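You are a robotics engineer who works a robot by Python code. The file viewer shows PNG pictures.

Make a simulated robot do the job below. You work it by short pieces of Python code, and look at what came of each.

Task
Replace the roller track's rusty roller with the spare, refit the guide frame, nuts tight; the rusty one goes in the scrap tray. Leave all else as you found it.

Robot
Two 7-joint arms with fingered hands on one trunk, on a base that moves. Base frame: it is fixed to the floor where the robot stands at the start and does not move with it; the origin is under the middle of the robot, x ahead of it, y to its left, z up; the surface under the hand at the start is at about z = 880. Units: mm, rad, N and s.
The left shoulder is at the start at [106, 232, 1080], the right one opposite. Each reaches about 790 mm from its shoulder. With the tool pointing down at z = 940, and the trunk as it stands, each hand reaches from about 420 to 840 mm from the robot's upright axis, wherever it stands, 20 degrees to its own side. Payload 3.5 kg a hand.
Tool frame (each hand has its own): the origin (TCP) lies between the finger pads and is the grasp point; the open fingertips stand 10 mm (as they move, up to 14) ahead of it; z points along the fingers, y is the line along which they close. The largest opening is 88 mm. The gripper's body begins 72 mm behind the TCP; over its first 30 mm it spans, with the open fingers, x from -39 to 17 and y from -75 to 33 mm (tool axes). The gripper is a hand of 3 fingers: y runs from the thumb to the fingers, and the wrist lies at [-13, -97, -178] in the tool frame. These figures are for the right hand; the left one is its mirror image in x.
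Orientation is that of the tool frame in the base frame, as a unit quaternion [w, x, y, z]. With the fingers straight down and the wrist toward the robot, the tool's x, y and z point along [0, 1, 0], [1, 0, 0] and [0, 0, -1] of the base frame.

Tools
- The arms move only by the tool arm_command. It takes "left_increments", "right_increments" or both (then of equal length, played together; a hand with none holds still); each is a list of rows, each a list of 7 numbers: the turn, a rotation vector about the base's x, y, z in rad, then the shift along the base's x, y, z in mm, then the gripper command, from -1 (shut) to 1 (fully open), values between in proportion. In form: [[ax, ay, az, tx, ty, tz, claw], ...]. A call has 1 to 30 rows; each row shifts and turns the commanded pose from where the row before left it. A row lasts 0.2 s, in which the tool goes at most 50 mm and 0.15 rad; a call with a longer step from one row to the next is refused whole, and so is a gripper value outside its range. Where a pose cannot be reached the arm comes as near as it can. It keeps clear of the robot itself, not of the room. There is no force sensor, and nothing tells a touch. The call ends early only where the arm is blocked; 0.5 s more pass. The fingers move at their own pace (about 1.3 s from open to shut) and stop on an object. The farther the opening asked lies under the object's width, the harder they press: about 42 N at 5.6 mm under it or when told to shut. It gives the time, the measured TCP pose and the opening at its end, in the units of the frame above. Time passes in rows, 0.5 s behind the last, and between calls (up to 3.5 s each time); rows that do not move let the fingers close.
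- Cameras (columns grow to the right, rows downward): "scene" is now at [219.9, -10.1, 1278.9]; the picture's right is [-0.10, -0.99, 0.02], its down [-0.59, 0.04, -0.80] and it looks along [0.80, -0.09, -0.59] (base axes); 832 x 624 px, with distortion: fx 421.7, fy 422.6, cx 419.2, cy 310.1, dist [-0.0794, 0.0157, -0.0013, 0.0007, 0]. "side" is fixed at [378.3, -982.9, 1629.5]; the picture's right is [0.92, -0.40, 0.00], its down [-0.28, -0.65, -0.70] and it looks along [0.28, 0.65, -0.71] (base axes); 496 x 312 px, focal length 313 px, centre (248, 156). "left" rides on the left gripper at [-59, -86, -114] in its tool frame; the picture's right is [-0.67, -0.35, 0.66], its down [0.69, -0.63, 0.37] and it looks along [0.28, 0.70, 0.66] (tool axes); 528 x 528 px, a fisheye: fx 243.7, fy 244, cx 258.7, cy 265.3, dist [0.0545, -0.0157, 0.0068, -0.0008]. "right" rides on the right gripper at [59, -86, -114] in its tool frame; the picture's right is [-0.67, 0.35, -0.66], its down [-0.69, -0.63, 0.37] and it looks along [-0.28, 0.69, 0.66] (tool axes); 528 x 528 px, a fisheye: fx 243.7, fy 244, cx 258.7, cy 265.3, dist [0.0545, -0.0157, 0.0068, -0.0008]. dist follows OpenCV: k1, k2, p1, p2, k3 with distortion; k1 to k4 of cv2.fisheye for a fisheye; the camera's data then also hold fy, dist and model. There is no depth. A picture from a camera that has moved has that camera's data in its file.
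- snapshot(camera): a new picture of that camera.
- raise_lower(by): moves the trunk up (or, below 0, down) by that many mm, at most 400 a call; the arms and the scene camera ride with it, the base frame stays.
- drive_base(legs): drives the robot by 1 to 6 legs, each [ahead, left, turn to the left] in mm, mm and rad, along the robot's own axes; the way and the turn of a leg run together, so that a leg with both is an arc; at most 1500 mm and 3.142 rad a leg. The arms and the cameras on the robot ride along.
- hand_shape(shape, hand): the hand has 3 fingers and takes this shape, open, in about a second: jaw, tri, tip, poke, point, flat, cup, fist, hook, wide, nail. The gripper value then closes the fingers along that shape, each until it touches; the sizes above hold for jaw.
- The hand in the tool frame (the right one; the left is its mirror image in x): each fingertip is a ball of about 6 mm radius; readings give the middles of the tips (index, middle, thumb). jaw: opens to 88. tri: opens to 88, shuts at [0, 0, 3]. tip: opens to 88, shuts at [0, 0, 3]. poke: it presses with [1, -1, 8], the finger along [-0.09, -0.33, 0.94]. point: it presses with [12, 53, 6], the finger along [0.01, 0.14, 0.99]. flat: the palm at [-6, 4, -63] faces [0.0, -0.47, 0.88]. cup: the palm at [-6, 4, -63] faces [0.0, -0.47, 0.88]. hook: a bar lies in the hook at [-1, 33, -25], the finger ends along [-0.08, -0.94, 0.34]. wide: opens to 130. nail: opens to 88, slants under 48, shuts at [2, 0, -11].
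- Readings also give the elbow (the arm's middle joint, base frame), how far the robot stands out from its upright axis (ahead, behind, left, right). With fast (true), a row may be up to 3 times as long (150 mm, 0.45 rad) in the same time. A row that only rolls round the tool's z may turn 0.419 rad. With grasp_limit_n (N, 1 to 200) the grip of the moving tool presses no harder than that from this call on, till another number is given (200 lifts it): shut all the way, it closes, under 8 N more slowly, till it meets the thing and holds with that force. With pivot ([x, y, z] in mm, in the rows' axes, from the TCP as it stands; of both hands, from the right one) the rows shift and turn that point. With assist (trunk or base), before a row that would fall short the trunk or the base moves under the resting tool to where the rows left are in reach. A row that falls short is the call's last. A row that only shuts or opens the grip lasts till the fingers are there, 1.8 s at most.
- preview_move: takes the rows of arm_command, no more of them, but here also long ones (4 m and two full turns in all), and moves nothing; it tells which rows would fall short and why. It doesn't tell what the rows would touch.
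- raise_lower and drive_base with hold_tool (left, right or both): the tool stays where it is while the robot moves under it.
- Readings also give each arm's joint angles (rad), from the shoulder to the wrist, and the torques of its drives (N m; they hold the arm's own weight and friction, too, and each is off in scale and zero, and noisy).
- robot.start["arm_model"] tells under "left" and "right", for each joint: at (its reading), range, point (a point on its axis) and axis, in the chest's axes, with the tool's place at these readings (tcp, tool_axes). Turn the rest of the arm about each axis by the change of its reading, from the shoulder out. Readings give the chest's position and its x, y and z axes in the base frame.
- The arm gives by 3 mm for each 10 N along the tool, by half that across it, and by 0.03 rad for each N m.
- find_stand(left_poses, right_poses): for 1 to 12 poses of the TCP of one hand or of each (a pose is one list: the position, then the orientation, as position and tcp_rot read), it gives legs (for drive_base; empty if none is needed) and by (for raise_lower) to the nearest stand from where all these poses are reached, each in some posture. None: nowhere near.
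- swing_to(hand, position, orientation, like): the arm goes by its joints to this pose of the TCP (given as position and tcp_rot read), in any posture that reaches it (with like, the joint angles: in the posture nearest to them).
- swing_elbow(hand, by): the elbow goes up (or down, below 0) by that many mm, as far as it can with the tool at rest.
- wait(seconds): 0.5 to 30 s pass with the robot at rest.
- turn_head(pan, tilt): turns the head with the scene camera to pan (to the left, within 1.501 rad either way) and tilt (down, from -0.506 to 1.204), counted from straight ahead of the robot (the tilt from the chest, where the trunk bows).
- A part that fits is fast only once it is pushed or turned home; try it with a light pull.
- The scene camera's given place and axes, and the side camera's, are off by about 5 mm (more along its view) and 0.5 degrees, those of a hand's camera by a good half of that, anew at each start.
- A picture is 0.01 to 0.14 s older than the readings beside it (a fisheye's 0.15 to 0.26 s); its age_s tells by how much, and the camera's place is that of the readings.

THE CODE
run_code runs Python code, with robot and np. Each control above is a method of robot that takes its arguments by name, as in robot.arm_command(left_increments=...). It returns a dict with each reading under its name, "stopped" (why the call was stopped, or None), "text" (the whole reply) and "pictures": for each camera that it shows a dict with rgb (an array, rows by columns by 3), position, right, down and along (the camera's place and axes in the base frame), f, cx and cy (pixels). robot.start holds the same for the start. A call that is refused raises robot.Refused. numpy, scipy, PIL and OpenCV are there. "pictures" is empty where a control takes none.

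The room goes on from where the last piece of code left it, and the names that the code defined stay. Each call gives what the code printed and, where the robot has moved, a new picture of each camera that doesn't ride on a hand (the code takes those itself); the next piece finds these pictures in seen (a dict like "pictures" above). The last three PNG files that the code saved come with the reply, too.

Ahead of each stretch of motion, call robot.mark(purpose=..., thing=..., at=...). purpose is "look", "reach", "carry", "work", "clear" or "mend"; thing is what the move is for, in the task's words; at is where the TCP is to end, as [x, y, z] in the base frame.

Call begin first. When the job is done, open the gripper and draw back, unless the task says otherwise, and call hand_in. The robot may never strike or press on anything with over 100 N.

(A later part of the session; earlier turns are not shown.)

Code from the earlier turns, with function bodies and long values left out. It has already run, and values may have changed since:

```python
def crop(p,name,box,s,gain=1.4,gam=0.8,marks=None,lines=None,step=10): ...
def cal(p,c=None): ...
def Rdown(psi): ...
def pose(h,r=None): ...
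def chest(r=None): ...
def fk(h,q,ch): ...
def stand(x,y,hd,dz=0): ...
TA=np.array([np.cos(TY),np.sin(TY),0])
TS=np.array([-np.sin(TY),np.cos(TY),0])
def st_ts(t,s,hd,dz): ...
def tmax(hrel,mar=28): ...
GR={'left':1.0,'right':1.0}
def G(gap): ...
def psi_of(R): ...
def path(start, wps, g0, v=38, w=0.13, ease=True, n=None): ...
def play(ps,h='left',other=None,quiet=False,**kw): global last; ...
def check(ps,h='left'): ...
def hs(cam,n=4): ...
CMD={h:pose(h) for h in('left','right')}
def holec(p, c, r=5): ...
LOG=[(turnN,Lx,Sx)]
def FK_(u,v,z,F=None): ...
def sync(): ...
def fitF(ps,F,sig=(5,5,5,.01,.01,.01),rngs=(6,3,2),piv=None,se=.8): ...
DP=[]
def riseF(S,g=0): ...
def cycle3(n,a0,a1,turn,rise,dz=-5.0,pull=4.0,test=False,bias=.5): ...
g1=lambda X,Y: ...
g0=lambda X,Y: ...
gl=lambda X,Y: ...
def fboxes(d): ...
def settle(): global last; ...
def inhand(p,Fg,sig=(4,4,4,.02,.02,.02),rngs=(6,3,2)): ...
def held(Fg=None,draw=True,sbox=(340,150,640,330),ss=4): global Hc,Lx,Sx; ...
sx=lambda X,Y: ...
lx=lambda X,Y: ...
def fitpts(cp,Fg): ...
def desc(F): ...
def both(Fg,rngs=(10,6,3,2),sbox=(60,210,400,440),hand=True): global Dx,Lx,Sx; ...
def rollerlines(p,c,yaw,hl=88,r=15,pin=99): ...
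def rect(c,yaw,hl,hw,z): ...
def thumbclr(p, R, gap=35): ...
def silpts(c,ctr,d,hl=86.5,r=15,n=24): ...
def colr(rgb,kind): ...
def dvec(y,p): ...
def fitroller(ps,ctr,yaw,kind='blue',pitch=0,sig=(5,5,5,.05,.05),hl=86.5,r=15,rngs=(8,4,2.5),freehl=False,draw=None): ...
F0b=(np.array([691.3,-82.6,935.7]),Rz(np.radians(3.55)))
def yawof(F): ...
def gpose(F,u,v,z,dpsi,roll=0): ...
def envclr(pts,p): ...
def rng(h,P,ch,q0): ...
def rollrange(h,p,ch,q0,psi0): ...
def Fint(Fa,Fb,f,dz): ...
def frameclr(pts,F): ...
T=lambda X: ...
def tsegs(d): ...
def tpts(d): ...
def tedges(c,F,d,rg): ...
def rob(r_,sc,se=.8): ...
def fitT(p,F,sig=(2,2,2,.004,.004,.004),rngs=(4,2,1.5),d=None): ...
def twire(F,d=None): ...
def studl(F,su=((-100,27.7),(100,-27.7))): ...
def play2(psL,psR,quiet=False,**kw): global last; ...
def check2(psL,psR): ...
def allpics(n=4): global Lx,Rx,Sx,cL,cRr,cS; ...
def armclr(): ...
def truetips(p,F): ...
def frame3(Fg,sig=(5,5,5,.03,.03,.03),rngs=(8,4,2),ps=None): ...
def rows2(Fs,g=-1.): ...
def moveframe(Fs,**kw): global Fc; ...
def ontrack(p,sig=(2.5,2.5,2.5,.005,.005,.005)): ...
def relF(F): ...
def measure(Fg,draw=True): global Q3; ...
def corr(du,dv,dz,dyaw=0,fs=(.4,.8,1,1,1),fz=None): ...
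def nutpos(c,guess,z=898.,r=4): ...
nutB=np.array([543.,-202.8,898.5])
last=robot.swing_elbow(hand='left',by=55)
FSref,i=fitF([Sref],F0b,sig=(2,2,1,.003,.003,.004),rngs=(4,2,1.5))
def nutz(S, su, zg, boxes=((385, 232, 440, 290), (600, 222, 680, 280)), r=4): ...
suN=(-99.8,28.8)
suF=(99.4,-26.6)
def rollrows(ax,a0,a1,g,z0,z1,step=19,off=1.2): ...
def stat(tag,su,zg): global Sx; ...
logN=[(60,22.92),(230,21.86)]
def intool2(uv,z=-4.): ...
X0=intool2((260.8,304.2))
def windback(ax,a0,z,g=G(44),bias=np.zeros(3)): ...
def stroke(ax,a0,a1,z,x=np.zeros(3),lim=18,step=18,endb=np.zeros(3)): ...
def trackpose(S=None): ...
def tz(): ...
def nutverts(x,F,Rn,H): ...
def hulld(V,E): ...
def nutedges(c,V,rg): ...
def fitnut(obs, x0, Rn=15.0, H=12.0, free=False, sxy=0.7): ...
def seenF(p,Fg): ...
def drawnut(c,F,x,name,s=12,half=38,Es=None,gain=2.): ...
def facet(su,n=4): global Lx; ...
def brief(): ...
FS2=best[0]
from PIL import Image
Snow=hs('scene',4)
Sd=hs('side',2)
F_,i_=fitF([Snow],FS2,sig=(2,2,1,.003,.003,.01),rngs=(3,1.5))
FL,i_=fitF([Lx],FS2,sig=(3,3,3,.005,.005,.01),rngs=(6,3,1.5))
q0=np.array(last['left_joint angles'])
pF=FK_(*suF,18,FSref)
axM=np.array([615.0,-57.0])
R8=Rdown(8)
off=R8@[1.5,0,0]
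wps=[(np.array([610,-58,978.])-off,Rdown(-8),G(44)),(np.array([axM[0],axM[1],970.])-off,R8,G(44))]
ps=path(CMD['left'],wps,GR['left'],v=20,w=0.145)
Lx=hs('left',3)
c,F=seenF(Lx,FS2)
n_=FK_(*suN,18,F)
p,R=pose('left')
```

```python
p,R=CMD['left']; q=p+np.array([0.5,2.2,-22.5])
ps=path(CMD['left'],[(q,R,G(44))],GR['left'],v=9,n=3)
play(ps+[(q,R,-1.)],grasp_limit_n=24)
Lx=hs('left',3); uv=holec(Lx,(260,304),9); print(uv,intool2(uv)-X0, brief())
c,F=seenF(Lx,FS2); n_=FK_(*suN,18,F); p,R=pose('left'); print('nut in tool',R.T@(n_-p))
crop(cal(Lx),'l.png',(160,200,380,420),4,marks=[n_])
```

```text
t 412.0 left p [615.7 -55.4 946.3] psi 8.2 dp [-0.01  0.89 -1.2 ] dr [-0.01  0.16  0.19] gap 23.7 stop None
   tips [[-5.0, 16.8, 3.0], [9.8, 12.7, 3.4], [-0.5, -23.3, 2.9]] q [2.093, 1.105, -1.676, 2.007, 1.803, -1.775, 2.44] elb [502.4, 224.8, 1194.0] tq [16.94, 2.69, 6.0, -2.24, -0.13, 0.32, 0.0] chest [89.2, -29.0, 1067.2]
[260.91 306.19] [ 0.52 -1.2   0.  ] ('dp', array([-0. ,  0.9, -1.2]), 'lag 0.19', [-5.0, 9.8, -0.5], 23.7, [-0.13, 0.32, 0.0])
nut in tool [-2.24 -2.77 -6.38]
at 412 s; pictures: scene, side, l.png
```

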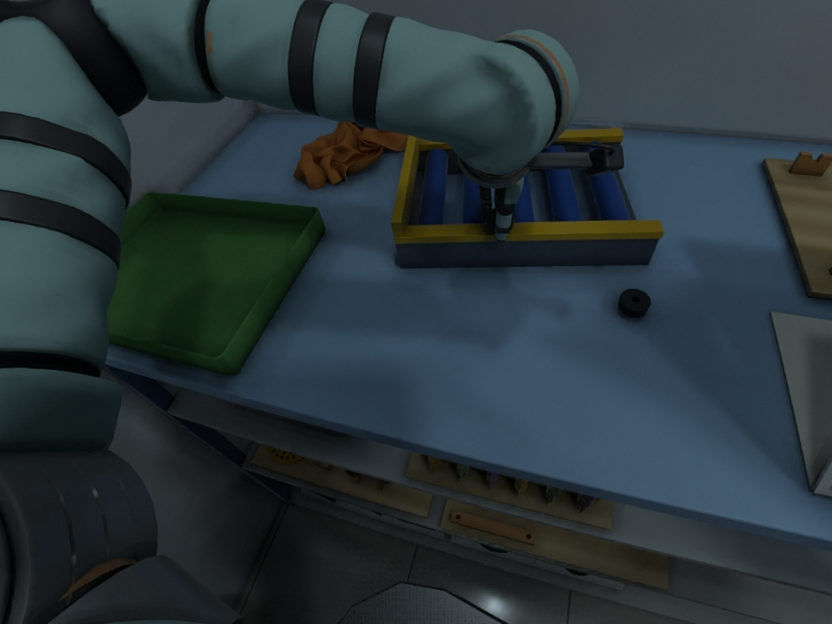

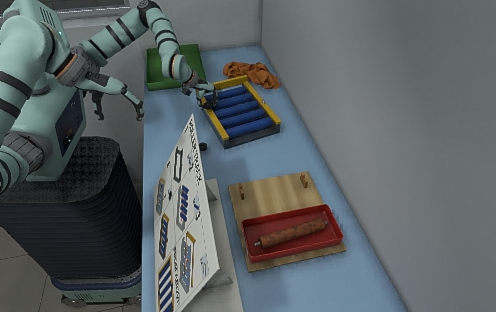

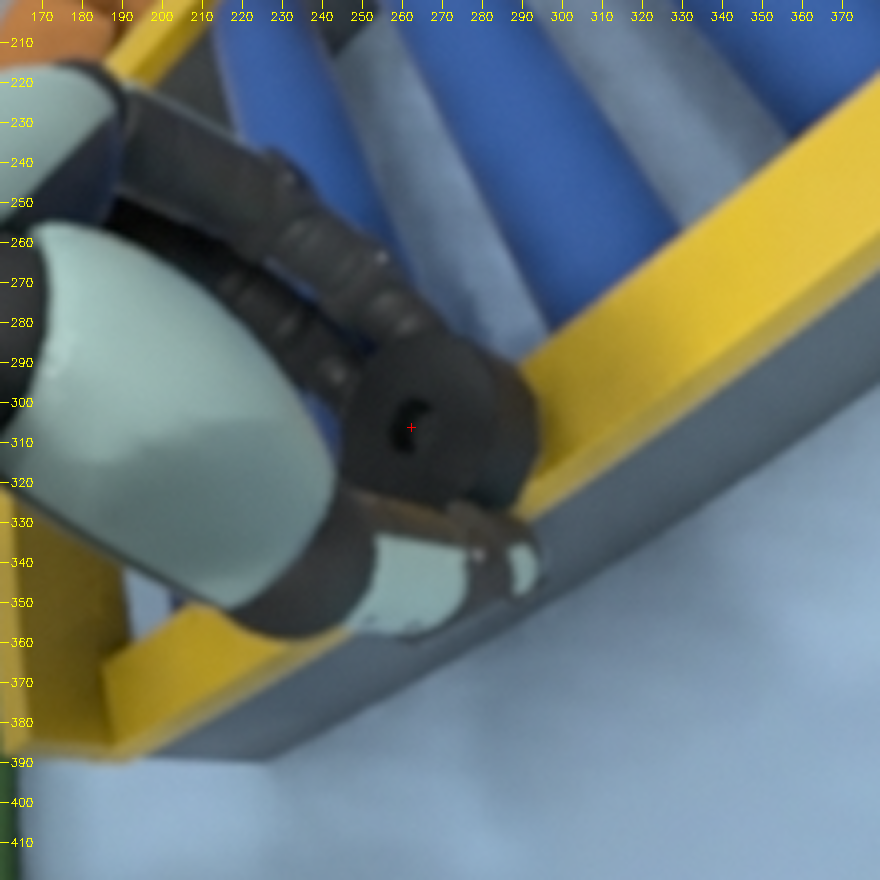

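```python
p,R=CMD['left']; q=p+np.array([-26.5,-3.6,0])
robot.mark(purpose='mend',thing='roller track: draw it back to its old place',at=[float(x) for x in q])
ps=path(CMD['left'],[(q,R,-1.)],-1.,v=7,n=6)
play(ps,grasp_limit_n=24)
S=hs('scene',3); print(trackpose(S)); print(brief())
Lx=hs('left',3); c,F=seenF(Lx,FSref); n_=FK_(*suN,18,F); p,R=pose('left'); print('nut in tool',R.T@(n_-p))
crop(cal(Lx),'l.png',(160,200,380,420),4,marks=[n_])
```

```text
t 413.7 left p [591.7 -58.5 946.2] psi 8.2 dp [ 2.49  1.39 -1.3 ] dr [0.08 0.09 0.19] gap 19.3 stop None
   tips [[-0.3, 18.2, 4.2], [10.3, 14.8, 4.3], [-1.1, -18.7, 1.7]] q [2.135, 1.091, -1.693, 2.087, 1.836, -1.81, 2.543] elb [500.9, 218.6, 1200.3] tq [16.83, 0.61, 6.74, 0.66, 1.5, 1.29, -0.15] chest [91.8, -30.0, 1067.1]
(array([ 3.2,  0.5, -0.1]), np.float64(0.39), array([-1.2,  2.6]))
('dp', array([ 2.5,  1.4, -1.3]), 'lag 0.19', [-0.3, 10.3, -1.1], 19.3, [1.5, 1.29, -0.15])
nut in tool [-1.19  0.5  -6.07]
at 414 s; pictures: scene, side, l.png
```

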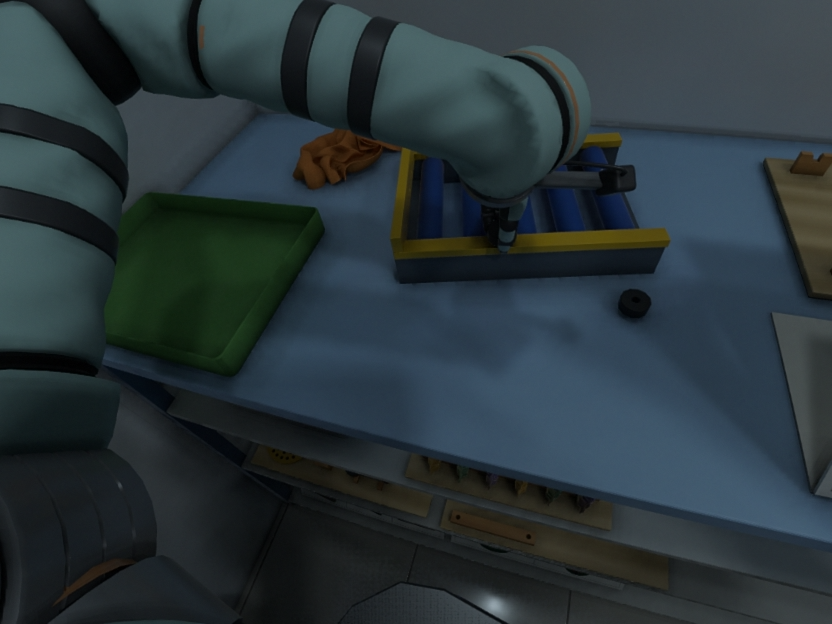

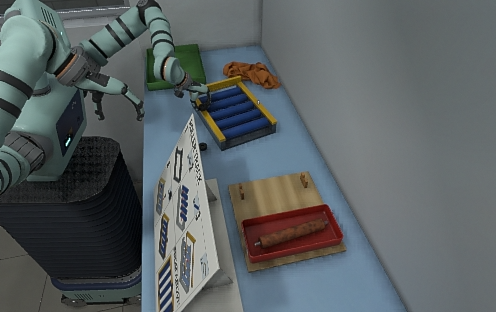

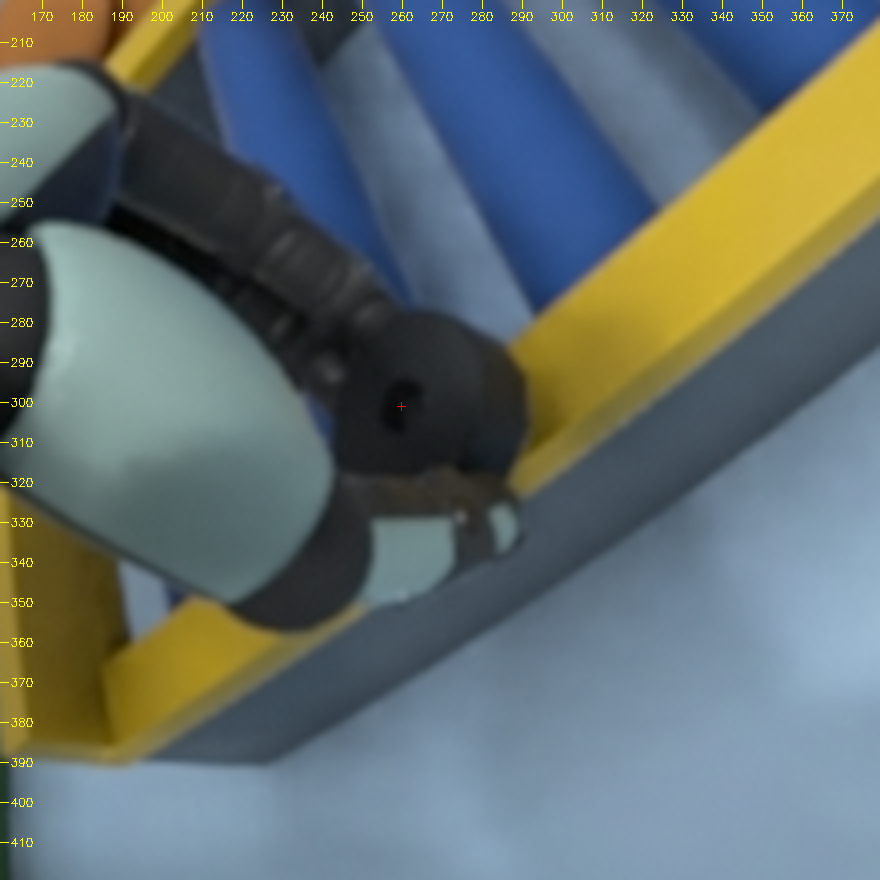

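```python
print(facet(suN,6))
S=hs('scene',4); FS3,i_=fitF([S],FSref,sig=(4,4,1,.003,.003,.03),rngs=(6,3,1.5)); print(FS3[0],yawof(FS3))
c,F=seenF(Lx,FSref); r=fitnut([(c,F)],np.array([suN[0],suN[1],18.]),15.32,12.9,sxy=.4)
crop(cal(Lx),'l.png',(230,265,310,345),11,gain=3.5,gam=0.7)
```

```text
(array([-99.6,  28.1,  18.9,  24. ]), [59], 0.15, 'hand vs frame 4.3', 'frame yaw 3.89')
[696.72 -81.46 935.45] 3.9367672241226446
at 414 s; pictures: l.png
```

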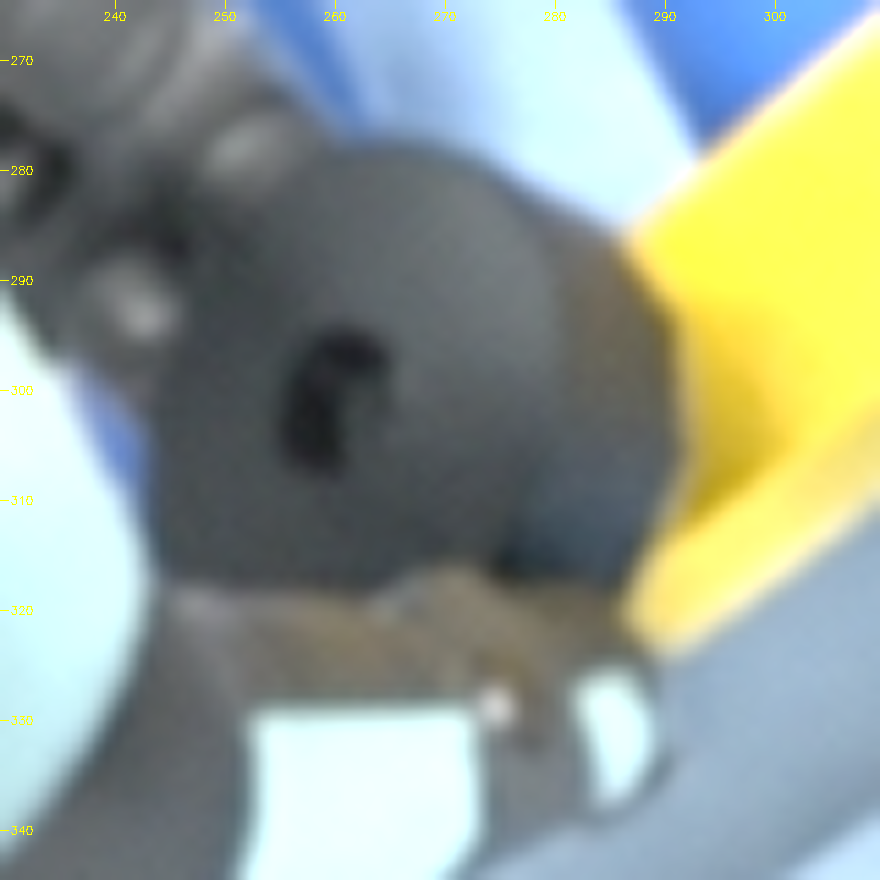

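```python
drawnut(c,F,r[0],'f0.png')
p,R=pose('left'); c,F=seenF(Lx,FS3); n_=FK_(*suN,18,F); print(n_, R.T@(n_-p))
R2=Rdown(18); q=np.array([n_[0],n_[1],p[2]+2.6])-R2@[1.8,0,0]; print(q,CMD['left'][0])
robot.mark(purpose='work',thing='near nut: check that it is tight',at=[float(x) for x in q])
pc=CMD['left'][0]
play([(np.r_[p[:2],pc[2]],CMD['left'][1],G(42)),(np.r_[p[:2],pc[2]],CMD['left'][1],G(42)),((p+q)/2,Rdown(13),G(42)),(q,R2,G(42)),(q,R2,G(42))])
print(facet(suN,6)); c,F=seenF(Lx,FS3); n_=FK_(*suN,18,F); p,R=pose('left'); print('nut in tool',R.T@(n_-p)); uv=holec(Lx,(260,304),9); print(uv,intool2(uv)-X0)
r=fitnut([(c,F)],np.array([suN[0],suN[1],18.]),15.32,12.9,sxy=.4); drawnut(c,F,r[0],'f1.png')
```

```text
[592.41 -59.93 952.21] [-1.5   0.49 -6.01]
[592.97 -61.64 948.8 ] [589.21 -59.89 947.5 ]
t 415.2 left p [592.9 -60.5 948.7] psi 18.1 dp [-0.07  1.14 -0.1 ] dr [0.11 0.35 0.14] gap 41.9 stop None
   tips [[-4.9, 27.9, 4.0], [10.2, 26.8, 2.6], [-0.5, -28.3, 1.6]] q [2.19, 1.026, -1.756, 2.012, 1.957, -1.873, 2.707] elb [499.9, 197.5, 1214.4] tq [16.93, 2.63, 5.73, -3.49, -0.5, -0.07, -0.03] chest [90.0, -30.1, 1067.0]
(array([-99. ,  28.3,  17.3,  23.2]), [65], 0.15, 'hand vs frame 14.1', 'frame yaw 4.02')
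nut in tool [ 0.1   1.19 -3.99]
[261.18 304.03] [-0.29 -0.1   0.  ]
at 415 s; pictures: scene, side, f0.png, f1.png
```

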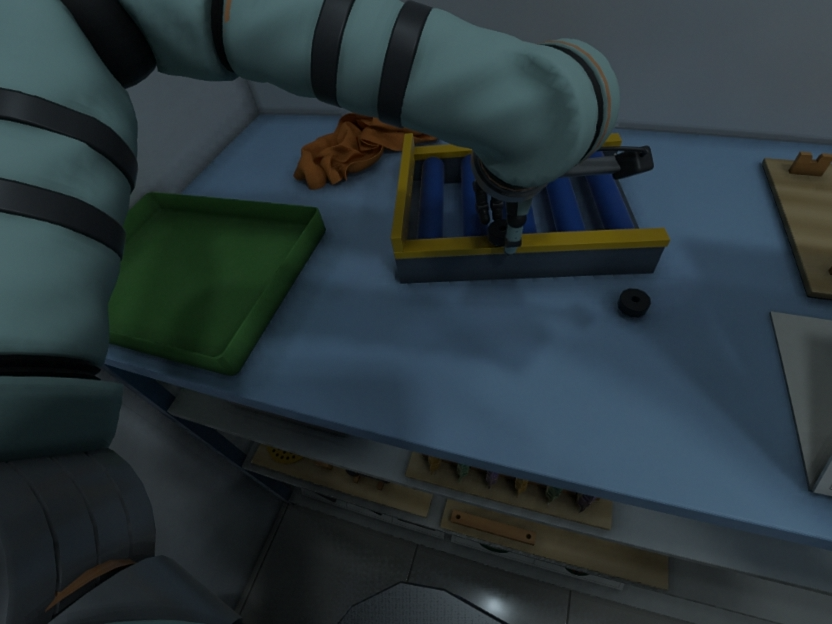

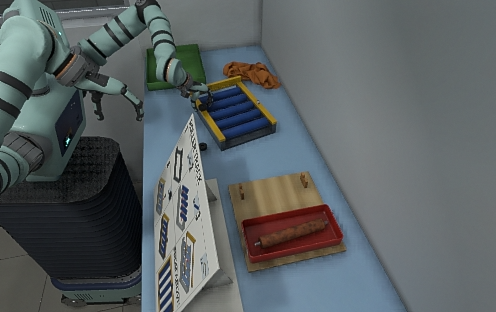

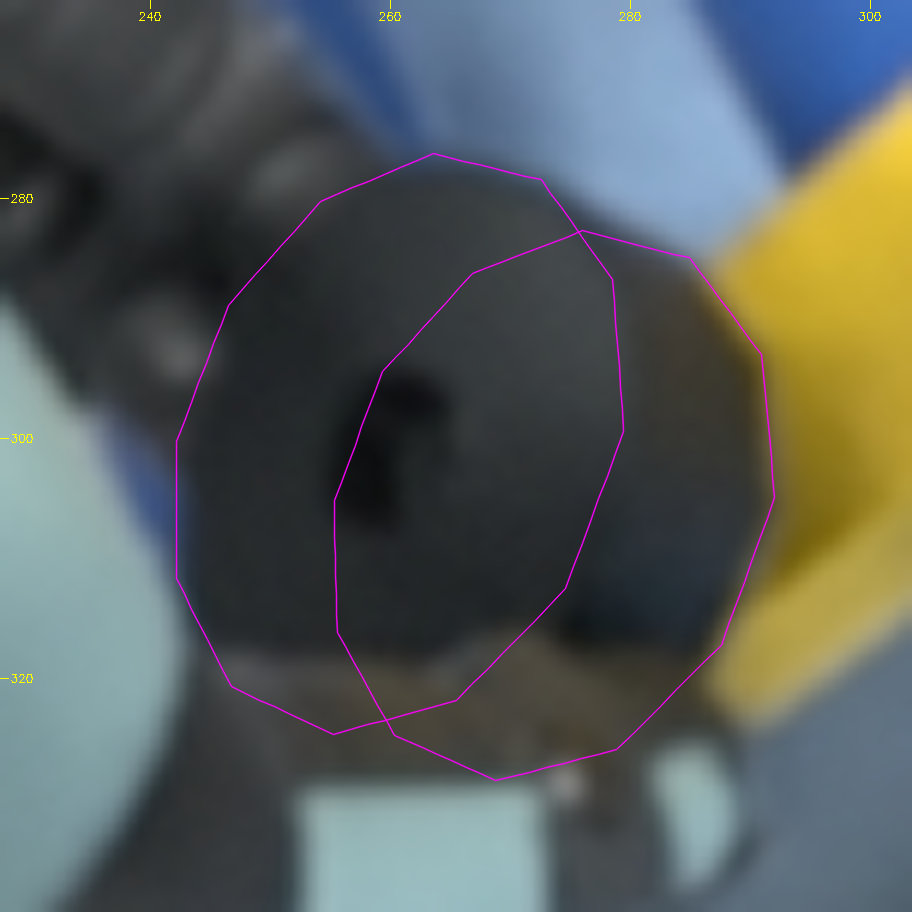

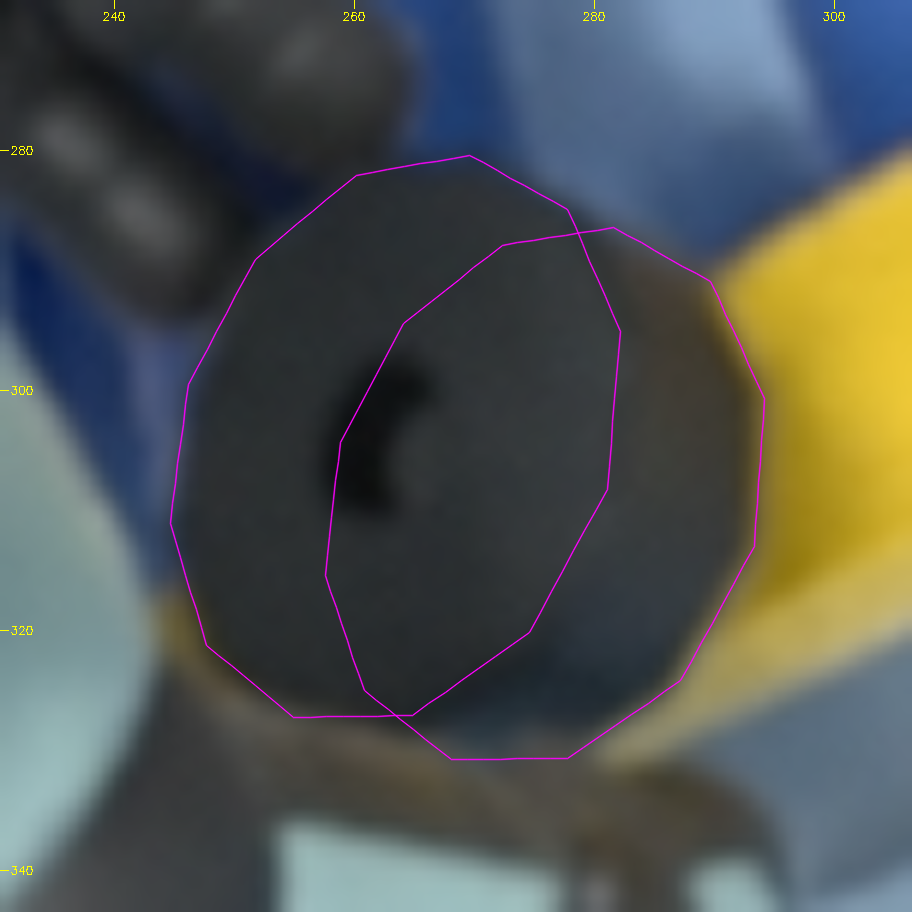

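```python
p,R=CMD['left']; ax=p+R@[1.4,0,0]
rows=[(p,R,-1.)]+[(ax-Rdown(a)@[1.4,0,0],Rdown(a),-1.) for a in (13,7,2,2)]
play(rows,grasp_limit_n=28)
print(brief()); print(facet(suN,5)); print(trackpose())
c,F=seenF(Lx,FS3); r=fitnut([(c,F)],np.array([suN[0],suN[1],18.]),15.32,12.9,sxy=.4); drawnut(c,F,r[0],'f1.png')
```

```text
t 417.3 left p [593.5 -64.  949.2] psi 2.1 dp [ 0.92 -2.29  0.4 ] dr [0.16 0.33 0.11] gap 21.2 stop None
   tips [[-1.2, 16.8, 2.6], [12.2, 14.5, 2.9], [-1.8, -19.0, 2.1]] q [2.098, 1.121, -1.651, 2.089, 1.784, -1.754, 2.402] elb [501.7, 228.5, 1197.8] tq [17.31, 4.09, 5.66, -2.34, -0.21, -0.41, -0.04] chest [90.0, -31.7, 1067.5]
('dp', array([ 0.9, -2.3,  0.4]), 'lag 0.11', [-1.2, 12.2, -1.8], 21.2, [-0.21, -0.41, -0.04])
(array([-99.5,  28.1,  18.6,  23.1]), [42], 0.12, 'hand vs frame -1.7', 'frame yaw 3.85')
(array([ 3.4, -0.3, -0.3]), np.float64(0.41), array([-2.6,  2.5]))
at 417 s; pictures: scene, side, f1.png
```

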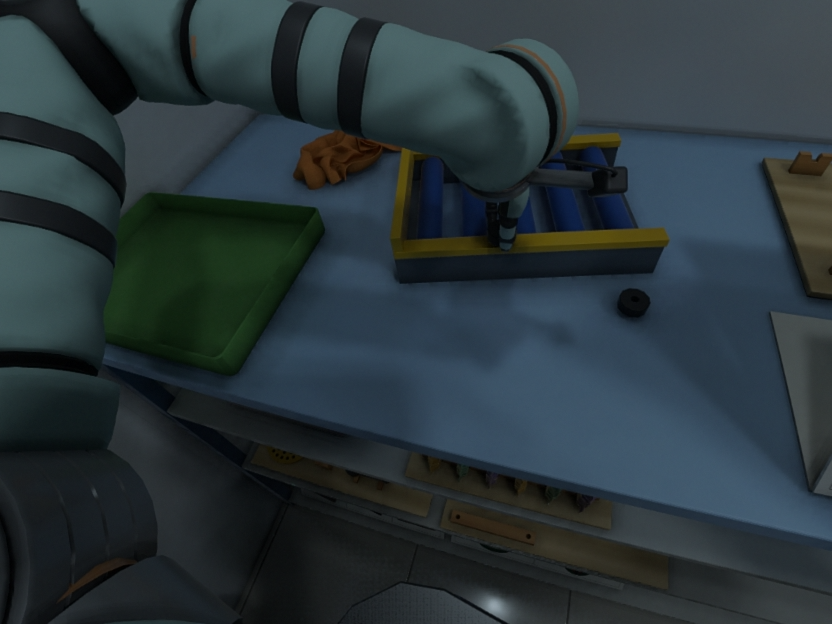

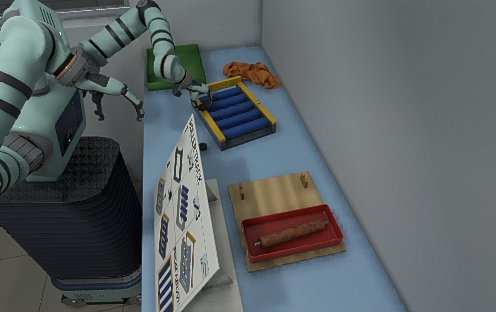

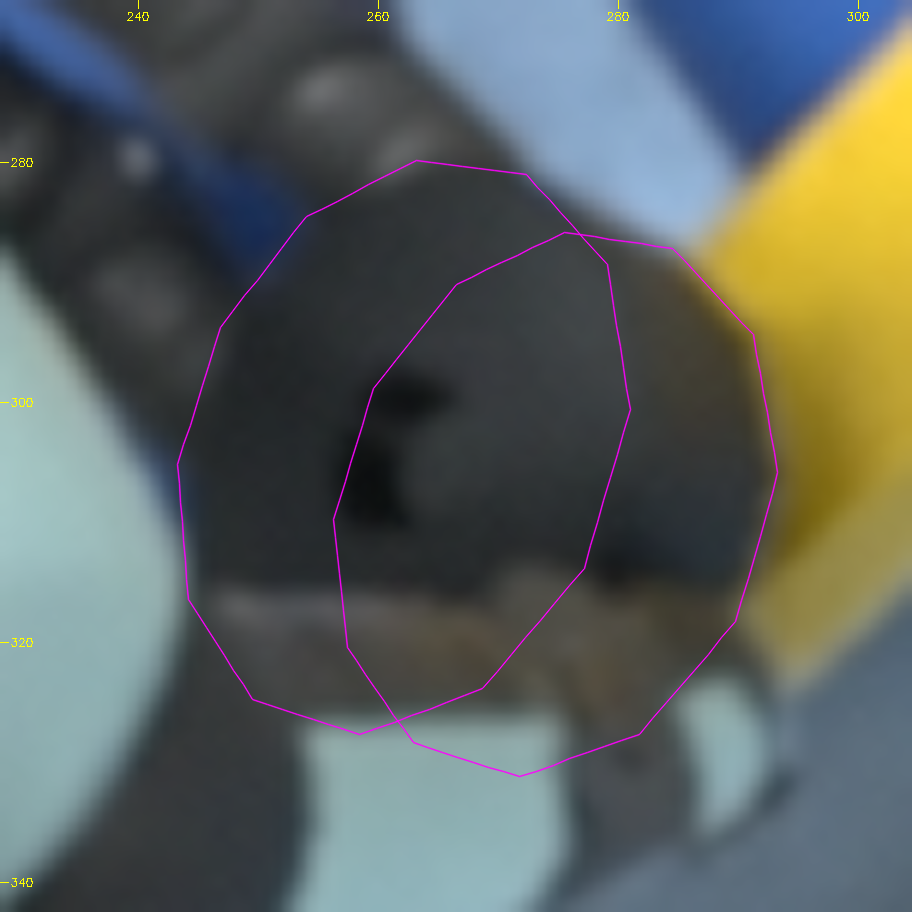

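```python
t_,R_,pts,axs=fk('left',last['left_joint angles'],chest())
for i in (4,5,6):
    a=R_.T@axs[i]; pt=R_.T@(pts[i]-t_); print(i+1,'axis in tool',a.round(3),'point',pt.round(1),'torque per N (x,y,z) at TCP',(np.cross(a,-pt)/1000).round(4))
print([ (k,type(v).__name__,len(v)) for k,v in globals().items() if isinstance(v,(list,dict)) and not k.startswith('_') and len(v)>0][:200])
print(last['text'][:1500])
```

```text
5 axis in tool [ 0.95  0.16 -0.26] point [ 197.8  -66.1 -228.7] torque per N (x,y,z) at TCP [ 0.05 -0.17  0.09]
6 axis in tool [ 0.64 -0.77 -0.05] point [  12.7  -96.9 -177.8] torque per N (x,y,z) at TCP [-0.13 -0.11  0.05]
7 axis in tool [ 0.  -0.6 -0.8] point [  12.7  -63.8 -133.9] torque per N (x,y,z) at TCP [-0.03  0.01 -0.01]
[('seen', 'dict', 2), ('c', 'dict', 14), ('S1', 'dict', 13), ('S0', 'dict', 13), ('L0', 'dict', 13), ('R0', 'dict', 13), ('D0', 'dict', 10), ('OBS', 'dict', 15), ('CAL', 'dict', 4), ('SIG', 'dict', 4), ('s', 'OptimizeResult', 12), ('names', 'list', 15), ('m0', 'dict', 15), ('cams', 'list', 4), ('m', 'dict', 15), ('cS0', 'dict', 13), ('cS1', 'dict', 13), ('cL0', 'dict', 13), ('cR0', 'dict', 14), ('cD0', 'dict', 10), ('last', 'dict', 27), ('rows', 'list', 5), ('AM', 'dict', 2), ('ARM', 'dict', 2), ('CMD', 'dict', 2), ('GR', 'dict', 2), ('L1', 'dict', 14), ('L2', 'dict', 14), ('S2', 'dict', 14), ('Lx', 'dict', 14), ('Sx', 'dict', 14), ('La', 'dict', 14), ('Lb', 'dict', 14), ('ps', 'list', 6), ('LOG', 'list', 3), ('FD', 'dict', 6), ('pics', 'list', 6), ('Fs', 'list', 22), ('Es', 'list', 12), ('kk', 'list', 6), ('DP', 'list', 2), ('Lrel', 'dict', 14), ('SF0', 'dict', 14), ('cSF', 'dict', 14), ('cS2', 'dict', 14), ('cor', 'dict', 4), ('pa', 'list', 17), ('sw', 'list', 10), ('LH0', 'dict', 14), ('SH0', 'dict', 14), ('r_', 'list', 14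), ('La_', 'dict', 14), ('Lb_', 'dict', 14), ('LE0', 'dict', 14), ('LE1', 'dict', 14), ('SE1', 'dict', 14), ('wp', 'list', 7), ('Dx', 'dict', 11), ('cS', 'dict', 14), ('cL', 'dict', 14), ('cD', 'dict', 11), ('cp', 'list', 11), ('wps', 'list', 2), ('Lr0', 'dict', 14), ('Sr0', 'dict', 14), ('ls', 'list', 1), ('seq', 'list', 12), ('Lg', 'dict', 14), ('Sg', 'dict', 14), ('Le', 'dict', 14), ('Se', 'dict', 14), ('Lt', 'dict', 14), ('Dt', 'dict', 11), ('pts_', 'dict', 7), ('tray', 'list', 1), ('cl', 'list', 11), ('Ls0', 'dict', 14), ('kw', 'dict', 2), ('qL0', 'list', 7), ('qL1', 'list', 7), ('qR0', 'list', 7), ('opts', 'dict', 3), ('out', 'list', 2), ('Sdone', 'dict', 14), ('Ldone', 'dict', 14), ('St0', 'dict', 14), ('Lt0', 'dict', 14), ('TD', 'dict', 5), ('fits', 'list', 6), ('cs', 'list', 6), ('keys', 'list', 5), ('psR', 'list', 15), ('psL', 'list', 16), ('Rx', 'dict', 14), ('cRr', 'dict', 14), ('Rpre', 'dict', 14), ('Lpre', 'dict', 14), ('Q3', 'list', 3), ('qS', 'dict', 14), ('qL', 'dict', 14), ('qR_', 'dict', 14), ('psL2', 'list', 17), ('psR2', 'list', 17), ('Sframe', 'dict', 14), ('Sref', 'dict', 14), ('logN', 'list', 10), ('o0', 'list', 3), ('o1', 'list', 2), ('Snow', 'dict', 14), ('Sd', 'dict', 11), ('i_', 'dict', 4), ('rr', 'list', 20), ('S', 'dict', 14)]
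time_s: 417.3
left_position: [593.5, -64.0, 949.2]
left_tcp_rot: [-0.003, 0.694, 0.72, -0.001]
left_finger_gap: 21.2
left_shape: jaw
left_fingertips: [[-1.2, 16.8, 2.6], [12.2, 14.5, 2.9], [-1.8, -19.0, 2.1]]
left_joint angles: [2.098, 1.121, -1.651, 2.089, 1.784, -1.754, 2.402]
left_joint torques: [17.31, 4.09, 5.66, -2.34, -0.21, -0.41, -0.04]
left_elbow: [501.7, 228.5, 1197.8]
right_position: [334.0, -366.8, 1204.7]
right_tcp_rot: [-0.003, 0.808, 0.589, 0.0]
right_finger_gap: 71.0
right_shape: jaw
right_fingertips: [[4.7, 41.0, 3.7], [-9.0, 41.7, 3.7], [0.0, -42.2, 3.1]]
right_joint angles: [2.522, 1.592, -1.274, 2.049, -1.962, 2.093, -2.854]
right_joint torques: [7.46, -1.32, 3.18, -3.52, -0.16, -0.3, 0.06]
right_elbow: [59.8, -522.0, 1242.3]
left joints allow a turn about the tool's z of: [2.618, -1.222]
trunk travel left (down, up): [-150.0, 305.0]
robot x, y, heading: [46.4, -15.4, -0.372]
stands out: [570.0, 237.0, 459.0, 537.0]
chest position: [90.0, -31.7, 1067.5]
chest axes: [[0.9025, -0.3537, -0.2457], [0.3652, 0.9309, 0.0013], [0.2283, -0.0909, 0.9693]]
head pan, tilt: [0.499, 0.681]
at 417 s; pictures: none, as the robot has not moved
```

```python
print(LOG); print(logN); print(DP)
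for k in ('La','Lb','L1','L2','La_','Lb_','Lg','Lrel'):
    v=globals()[k]; print(k, v['tool'][0], round(psi_of(v['tool'][1]),1), [ (kk_,v[kk_]) for kk_ in v if kk_ in('time_s','t','age_s')])
import glob,os
print(sorted(os.listdir('.'))[:80])
```

```text
.  ],
        [ 55.25,  62.5 ,  67.75],
        ...,
        [ 72.75,  99.25, 121.25],
        [ 72.25,  98.25, 120.75],
        [ 72.25,  98.5 , 121.5 ]],

       [[ 55.5 ,  63.25,  67.25],
        [ 56.  ,  63.25,  67.75],
        [ 54.5 ,  62.  ,  67.  ],
        ...,
        [ 74.25, 100.25, 122.5 ],
        [ 73.75,  99.75, 122.  ],
        [ 72.75,  98.75, 121.  ]]], shape=(624, 832, 3), dtype=float32), 'cam': 'scene', 'tool': None}), (273, {'position': array([ 567.5,   41.5, 1063.1]), 'right': array([-0.49,  0.57, -0.66]), 'down': array([ 0.87,  0.32, -0.36]), 'along': array([ 0.01, -0.75, -0.66]), 'f': 243.7, 'cx': 258.7, 'cy': 265.3, 'fy': 244.0, 'dist': array([ 0.05, -0.02,  0.01, -0.  ]), 'model': 'fisheye', 'age_s': 0.248, 'rgb': array([[[0.25, 0.25, 0.25],
        [0.25, 0.25, 0.25],
        [0.25, 0.5 , 0.5 ],
        ...,
        [0.  , 0.25, 0.25],
        [0.  , 1.  , 0.25],
        [0.  , 0.75, 0.  ]],

       [[0.  , 0.25, 0.  ],
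        [0.  , 0.25, 0.  ],
        [0.5 , 0.75, 0.25],
        ...,
        [0.5 , 0.25, 0.5 ],
        [0.25, 0.5 , 0.25],
        [0.25, 1.  , 0.5 ]],

       [[0.  , 0.  , 0.  ],
        [0.25, 0.25, 0.25],
        [0.5 , 0.25, 0.5 ],
        ...,
        [0.  , 0.  , 0.  ],
        [0.25, 0.5 , 0.25],
        [0.5 , 0.5 , 0.25]],

       ...,

       [[0.  , 0.25, 0.5 ],
        [0.  , 0.5 , 0.25],
        [0.  , 0.5 , 0.25],
        ...,
        [0.25, 0.5 , 0.25],
        [0.25, 0.  , 0.5 ],
        [0.25, 0.  , 0.75]],

       [[0.25, 0.25, 0.25],
        [0.25, 0.  , 0.25],
        [0.25, 0.75, 0.75],
        ...,
        [0.  , 0.5 , 0.25],
        [0.  , 0.25, 0.  ],
        [0.  , 0.25, 0.75]],

       [[0.5 , 0.5 , 0.25],
        [0.25, 0.25, 0.25],
        [0.5 , 0.75, 0.5 ],
        ...,
        [0.25, 0.  , 0.5 ],
        [0.5 , 0.5 , 0.5 ],
        [0.  , 0.5 , 0.5 ]]], shape=(528, 528, 3), dtype=float32), 'cam': 'left', 'tool': (array([589.4, -61.4, 949. ]), array([[ 0.93, -0.38,  0.01],
       [-0.38, -0.93, -0.  ],
       [ 0.01,  0.  , -1.  ]]))}, {'position': array([ 188.7, -215.7, 1273.3]), 'right': array([ 0.35, -0.91, -0.22]), 'down': array([-0.68, -0.09, -0.73]), 'along': array([ 0.64,  0.4 , -0.65]), 'f': 421.7, 'cx': 419.2, 'cy': 310.1, 'fy': 422.6, 'dist': array([-0.08,  0.02, -0.  ,  0.  ,  0.  ]), 'model': 'radial', 'age_s': 0.133, 'rgb': array([[[ 76.25,  87.25,  93.5 ],
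        [ 77.25,  87.5 ,  93.75],
        [ 76.75,  87.5 ,  93.5 ],
        ...,
        [ 67.5 ,  77.75,  84.25],
        [ 67.5 ,  77.  ,  84.  ],
        [ 68.25,  77.25,  84.5 ]],

       [[ 76.5 ,  86.5 ,  93.25],
        [ 77.  ,  87.25,  94.  ],
        [ 76.5 ,  87.75,  93.25],
        ...,
        [ 67.75,  77.25,  84.  ],
        [ 67.25,  77.5 ,  83.75],
        [ 68.  ,  77.25,  83.75]],

       [[ 76.75,  86.5 ,  93.75],
        [ 76.5 ,  87.  ,  93.5 ],
        [ 76.25,  87.  ,  93.  ],
        ...,
        [ 67.5 ,  77.5 ,  83.75],
        [ 68.  ,  78.  ,  84.  ],
        [ 68.  ,  77.75,  84.  ]],

       ...,

       [[ 55.75,  63.25,  67.  ],
        [ 56.5 ,  64.  ,  68.25],
        [ 55.5 ,  62.75,  66.75],
        ...,
        [ 73.25,  99.  , 122.  ],
        [ 72.25,  98.  , 121.  ],
        [ 73.  ,  98.75, 121.  ]],

       [[ 55.  ,  62.25,  66.5 ],
        [ 55.75,  63.25,  67.5 ],
        [ 55.75,  63.  ,  67.75],
        ...,
        [ 72.5 ,  98.5 , 121.25],
        [ 73.  ,  98.5 , 121.25],
        [ 73.25,  99.25, 121.25]],

       [[ 55.75,  63.  ,  67.75],
        [ 55.75,  63.  ,  67.75],
        [ 55.5 ,  62.25,  67.5 ],
        ...,
        [ 73.75,  99.25, 121.75],
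        [ 73.5 ,  99.25, 121.5 ],
        [ 73.  ,  99.  , 121.75]]], shape=(624, 832, 3), dtype=float32), 'cam': 'scene', 'tool': None}), (418, {'position': array([ 566.2,   40.8, 1063.3]), 'right': array([-0.49,  0.58, -0.66]), 'down': array([ 0.87,  0.33, -0.36]), 'along': array([ 0.01, -0.75, -0.66]), 'f': 243.7, 'cx': 258.7, 'cy': 265.3, 'fy': 244.0, 'dist': array([ 0.05, -0.02,  0.01, -0.  ]), 'model': 'fisheye', 'age_s': 0.24, 'rgb': array([[[0.  , 0.25, 0.5 ],
        [0.25, 0.25, 0.75],
        [0.25, 0.25, 0.5 ],
        ...,
        [0.  , 0.25, 0.25],
        [0.5 , 0.75, 0.25],
        [0.  , 0.75, 0.25]],

       [[0.25, 0.25, 0.  ],
        [0.  , 0.25, 0.  ],
        [0.25, 0.25, 0.  ],
        ...,
        [0.5 , 0.25, 0.25],
        [0.25, 0.  , 0.  ],
        [0.  , 0.  , 0.25]],

       [[0.25, 0.25, 0.25],
        [0.25, 0.5 , 0.25],
        [0.25, 0.25, 0.  ],
        ...,
        [0.25, 0.25, 0.5 ],
        [0.  , 0.5 , 0.5 ],
        [0.  , 0.25, 0.25]],

       ...,

       [[0.75, 0.5 , 0.75],
        [0.5 , 0.25, 0.5 ],
        [0.25, 0.  , 0.  ],
        ...,
        [0.75, 0.5 , 0.75],
        [0.25, 0.  , 0.25],
        [1.  , 0.5 , 0.5 ]],

       [[0.  , 0.  , 0.  ],
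        [0.  , 0.25, 0.  ],
        [0.  , 0.  , 0.  ],
        ...,
        [0.  , 0.  , 0.5 ],
        [0.5 , 0.5 , 0.75],
        [1.  , 0.5 , 0.5 ]],

       [[0.  , 0.5 , 0.  ],
        [0.  , 0.25, 0.  ],
        [0.25, 0.25, 0.  ],
        ...,
        [0.25, 0.25, 0.75],
        [0.25, 0.  , 0.25],
        [0.75, 0.25, 0.25]]], shape=(528, 528, 3), dtype=float32), 'cam': 'left', 'tool': (array([589.1, -59.8, 947.9]), array([[ 0.93, -0.37,  0.01],
       [-0.37, -0.93,  0.  ],
       [ 0.01, -0.  , -1.  ]]))}, {'position': array([ 189.4, -216.3, 1271.6]), 'right': array([ 0.34, -0.91, -0.22]), 'down': array([-0.68, -0.09, -0.72]), 'along': array([ 0.64,  0.4 , -0.65]), 'f': 421.7, 'cx': 419.2, 'cy': 310.1, 'fy': 422.6, 'dist': array([-0.08,  0.02, -0.  ,  0.  ,  0.  ]), 'model': 'radial', 'age_s': 0.125, 'rgb': array([[[ 77.75,  87.75,  93.75],
        [ 76.5 ,  86.75,  92.75],
        [ 77.25,  87.75,  93.5 ],
        ...,
        [ 67.75,  77.5 ,  84.5 ],
        [ 68.  ,  77.5 ,  84.25],
        [ 67.25,  77.5 ,  84.25]],

       [[ 76.5 ,  87.75,  93.  ],
        [ 76.5 ,  87.5 ,  93.25],
        [ 77.  ,  87.5 ,  93.25],
        ...,
        [ 68.  ,  77.5 ,  84.  ],
        [ 68.  ,  77.5 ,  84.25],
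        [ 67.5 ,  77.5 ,  84.5 ]],

       [[ 76.25,  88.  ,  93.25],
        [ 77.  ,  88.  ,  93.75],
        [ 76.75,  87.75,  93.75],
        ...,
        [ 67.5 ,  77.5 ,  83.75],
        [ 67.5 ,  77.25,  83.75],
        [ 67.  ,  76.75,  83.5 ]],

       ...,

       [[ 56.  ,  62.5 ,  67.75],
        [ 55.  ,  62.25,  66.75],
        [ 55.25,  62.75,  67.  ],
        ...,
        [ 72.5 ,  98.25, 120.25],
        [ 72.5 ,  98.  , 120.5 ],
        [ 73.5 ,  98.75, 121.25]],

       [[ 55.5 ,  62.75,  67.75],
        [ 55.25,  63.  ,  67.25],
        [ 55.  ,  62.5 ,  66.5 ],
        ...,
        [ 73.5 ,  99.5 , 121.5 ],
        [ 73.25,  99.  , 121.25],
        [ 73.  ,  98.75, 121.5 ]],

       [[ 55.75,  63.25,  68.  ],
        [ 55.5 ,  63.25,  67.75],
        [ 55.25,  62.75,  67.5 ],
        ...,
        [ 73.5 ,  99.  , 121.5 ],
        [ 73.5 ,  99.25, 122.  ],
        [ 74.  , 100.  , 122.75]]], shape=(624, 832, 3), dtype=float32), 'cam': 'scene', 'tool': None})]
[(60, 22.92), (230, 21.86), (400, np.float64(21.60370200960575)), (570, np.float64(20.79908094383925)), (740, np.float64(19.886643749770375)), (910, np.float64(19.73177933136654)), (1080, np.float64(19.592668907201904)), (1250, np.float64(18.776422431749545)), (1420, np.float64(17.932749545479705)), (1590, np.float64(18.145598005136684))]
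[array([ 1.4 ,  0.  , -0.42]), array([0.  , 0.8 , 0.24])]
La [587.8 -62.9 953.8] -39.9 [('age_s', 0.225)]
Lb [590.4 -62.7 949.4] 28.0 [('age_s', 0.244)]
L1 [ 590.3  -59.9 1021.3] -95.0 [('age_s', 0.243)]
L2 [ 586.4  -64.7 1021.3] -96.1 [('age_s', 0.249)]
La_ [682.6  57.5 950. ] -86.9 [('age_s', 0.242)]
Lb_ [682.6  57.6 950.1] -86.7 [('age_s', 0.254)]
Lg [ 694.1 -138.8  915.8] -86.6 [('age_s', 0.234)]
Lrel [ 529.8 -127.8  894.4] -79.7 [('age_s', 0.239)]
['.link', '.mark', '.new', '.shown', 'a.png', 'b.png', 'c.png', 'd.png', 'f0.png', 'f1.png', 'l.png', 'now.json', 'pics', 'printed.txt', 's.png']
at 417 s; pictures: none, as the robot has not moved
```

```python
o=robot.snapshot(camera='left'); print({k:v for k,v in o.items() if k not in('pictures',)})
o=robot.preview_move(left_increments=[[0,0,0,0,0,0,-1]]); print({k:v for k,v in o.items() if k not in('pictures','text')})
```

```text
{'stopped': None, 'text': 'taken', 'taken': ''}
{'stopped': None, 'every row is in reach': '', 'left fingertips at the last pose, as now bent (base frame)': [[610.0, -62.0, 946.0], [607.0, -49.0, 946.0], [574.0, -63.0, 947.0]]}
at 417 s; pictures: scene, side
```

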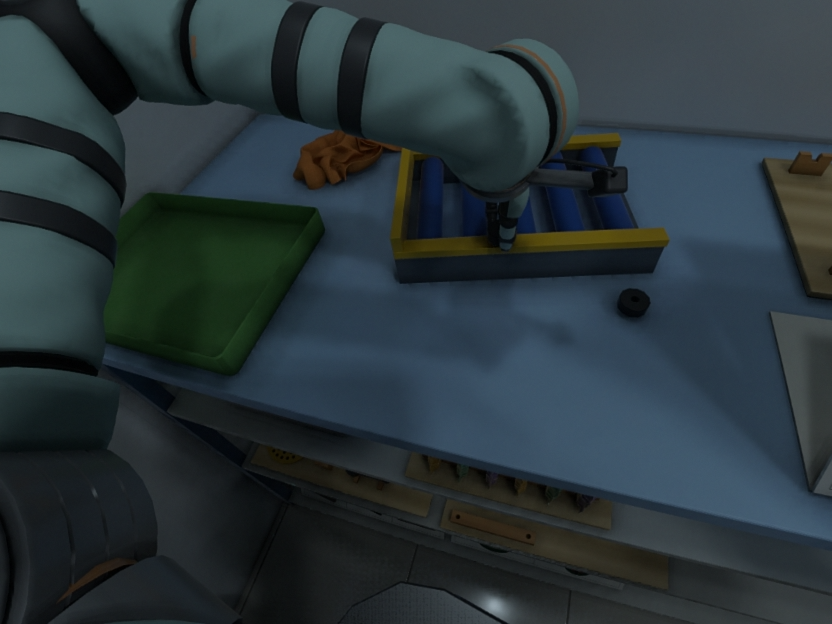

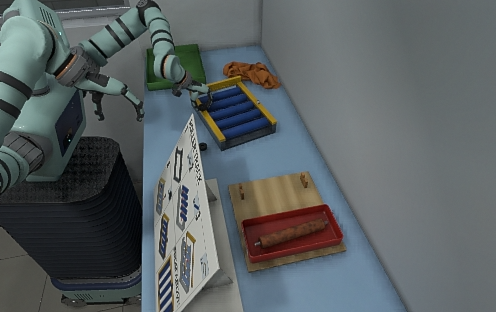

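```python
def wr(n=3):
    global last
    T=[last['left_joint torques']]
    for i in range(n): last=robot.wait(seconds=0.5); T.append(last['left_joint torques'])
    return np.mean(T,0)[4:],np.std(T,0)[4:]
def wrench(dT):
    t_,R_,pts,axs=fk('left',last['left_joint angles'],chest()); A=[]
    for i in (4,5,6):
        a=R_.T@axs[i]; pt=R_.T@(pts[i]-t_); m=np.cross(a,-pt)/1000; A.append([m[0],m[1],a[2]])
    return np.linalg.solve(A,dT)
T0=np.array([-0.5,-0.1,-0.025])
m,s=wr(3); print(m,s,'Fx,Fy,Tz',wrench(m-T0),last['left_fingertips'],last['left_finger_gap'])
```

```text
[-0.53 -0.47 -0.08] [0.42 0.12 0.06] Fx,Fy,Tz [2.04 0.87 0.  ] [[-10.1, 17.5, 3.9], [11.0, 14.5, 3.7], [-2.0, -18.8, 1.5]] 20.8
at 419 s; pictures: scene, side
```

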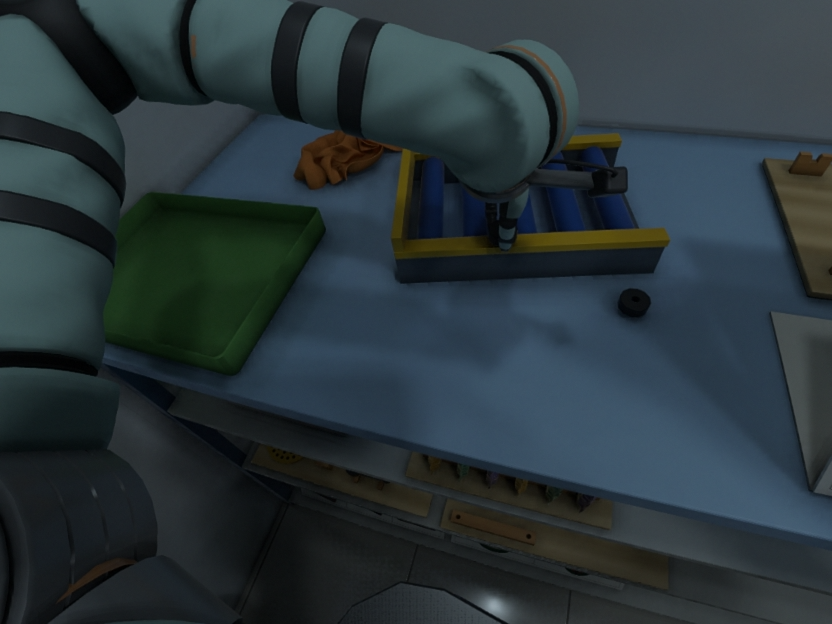

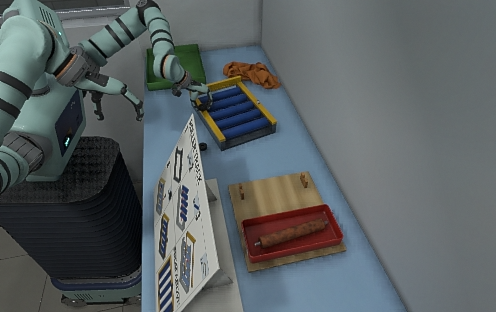

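```python
print(facet(suN,6)); c,F=seenF(Lx,FS3); n_=FK_(*suN,18,F); p,R=pose('left'); print('nut in tool',R.T@(n_-p)); uv=holec(Lx,(260,304),9); print(uv,intool2(uv))
tp=[p+R@np.array(t) for t in last['left_fingertips']]
crop(cal(Lx),'l.png',(200,240,320,360),8,gain=3.0,gam=0.75,marks=tp)
print(last['left_fingertips'])
```

```text
(array([-99.3,  28.1,  18.2,  24. ]), [45], 0.18, 'hand vs frame -1.3', 'frame yaw 3.97')
nut in tool [ 0.87  1.01 -2.24]
[259.17 304.82] [ 2.83 -0.28 -4.  ]
[[-10.1, 17.5, 3.9], [11.0, 14.5, 3.7], [-2.0, -18.8, 1.5]]
at 419 s; pictures: l.png
```

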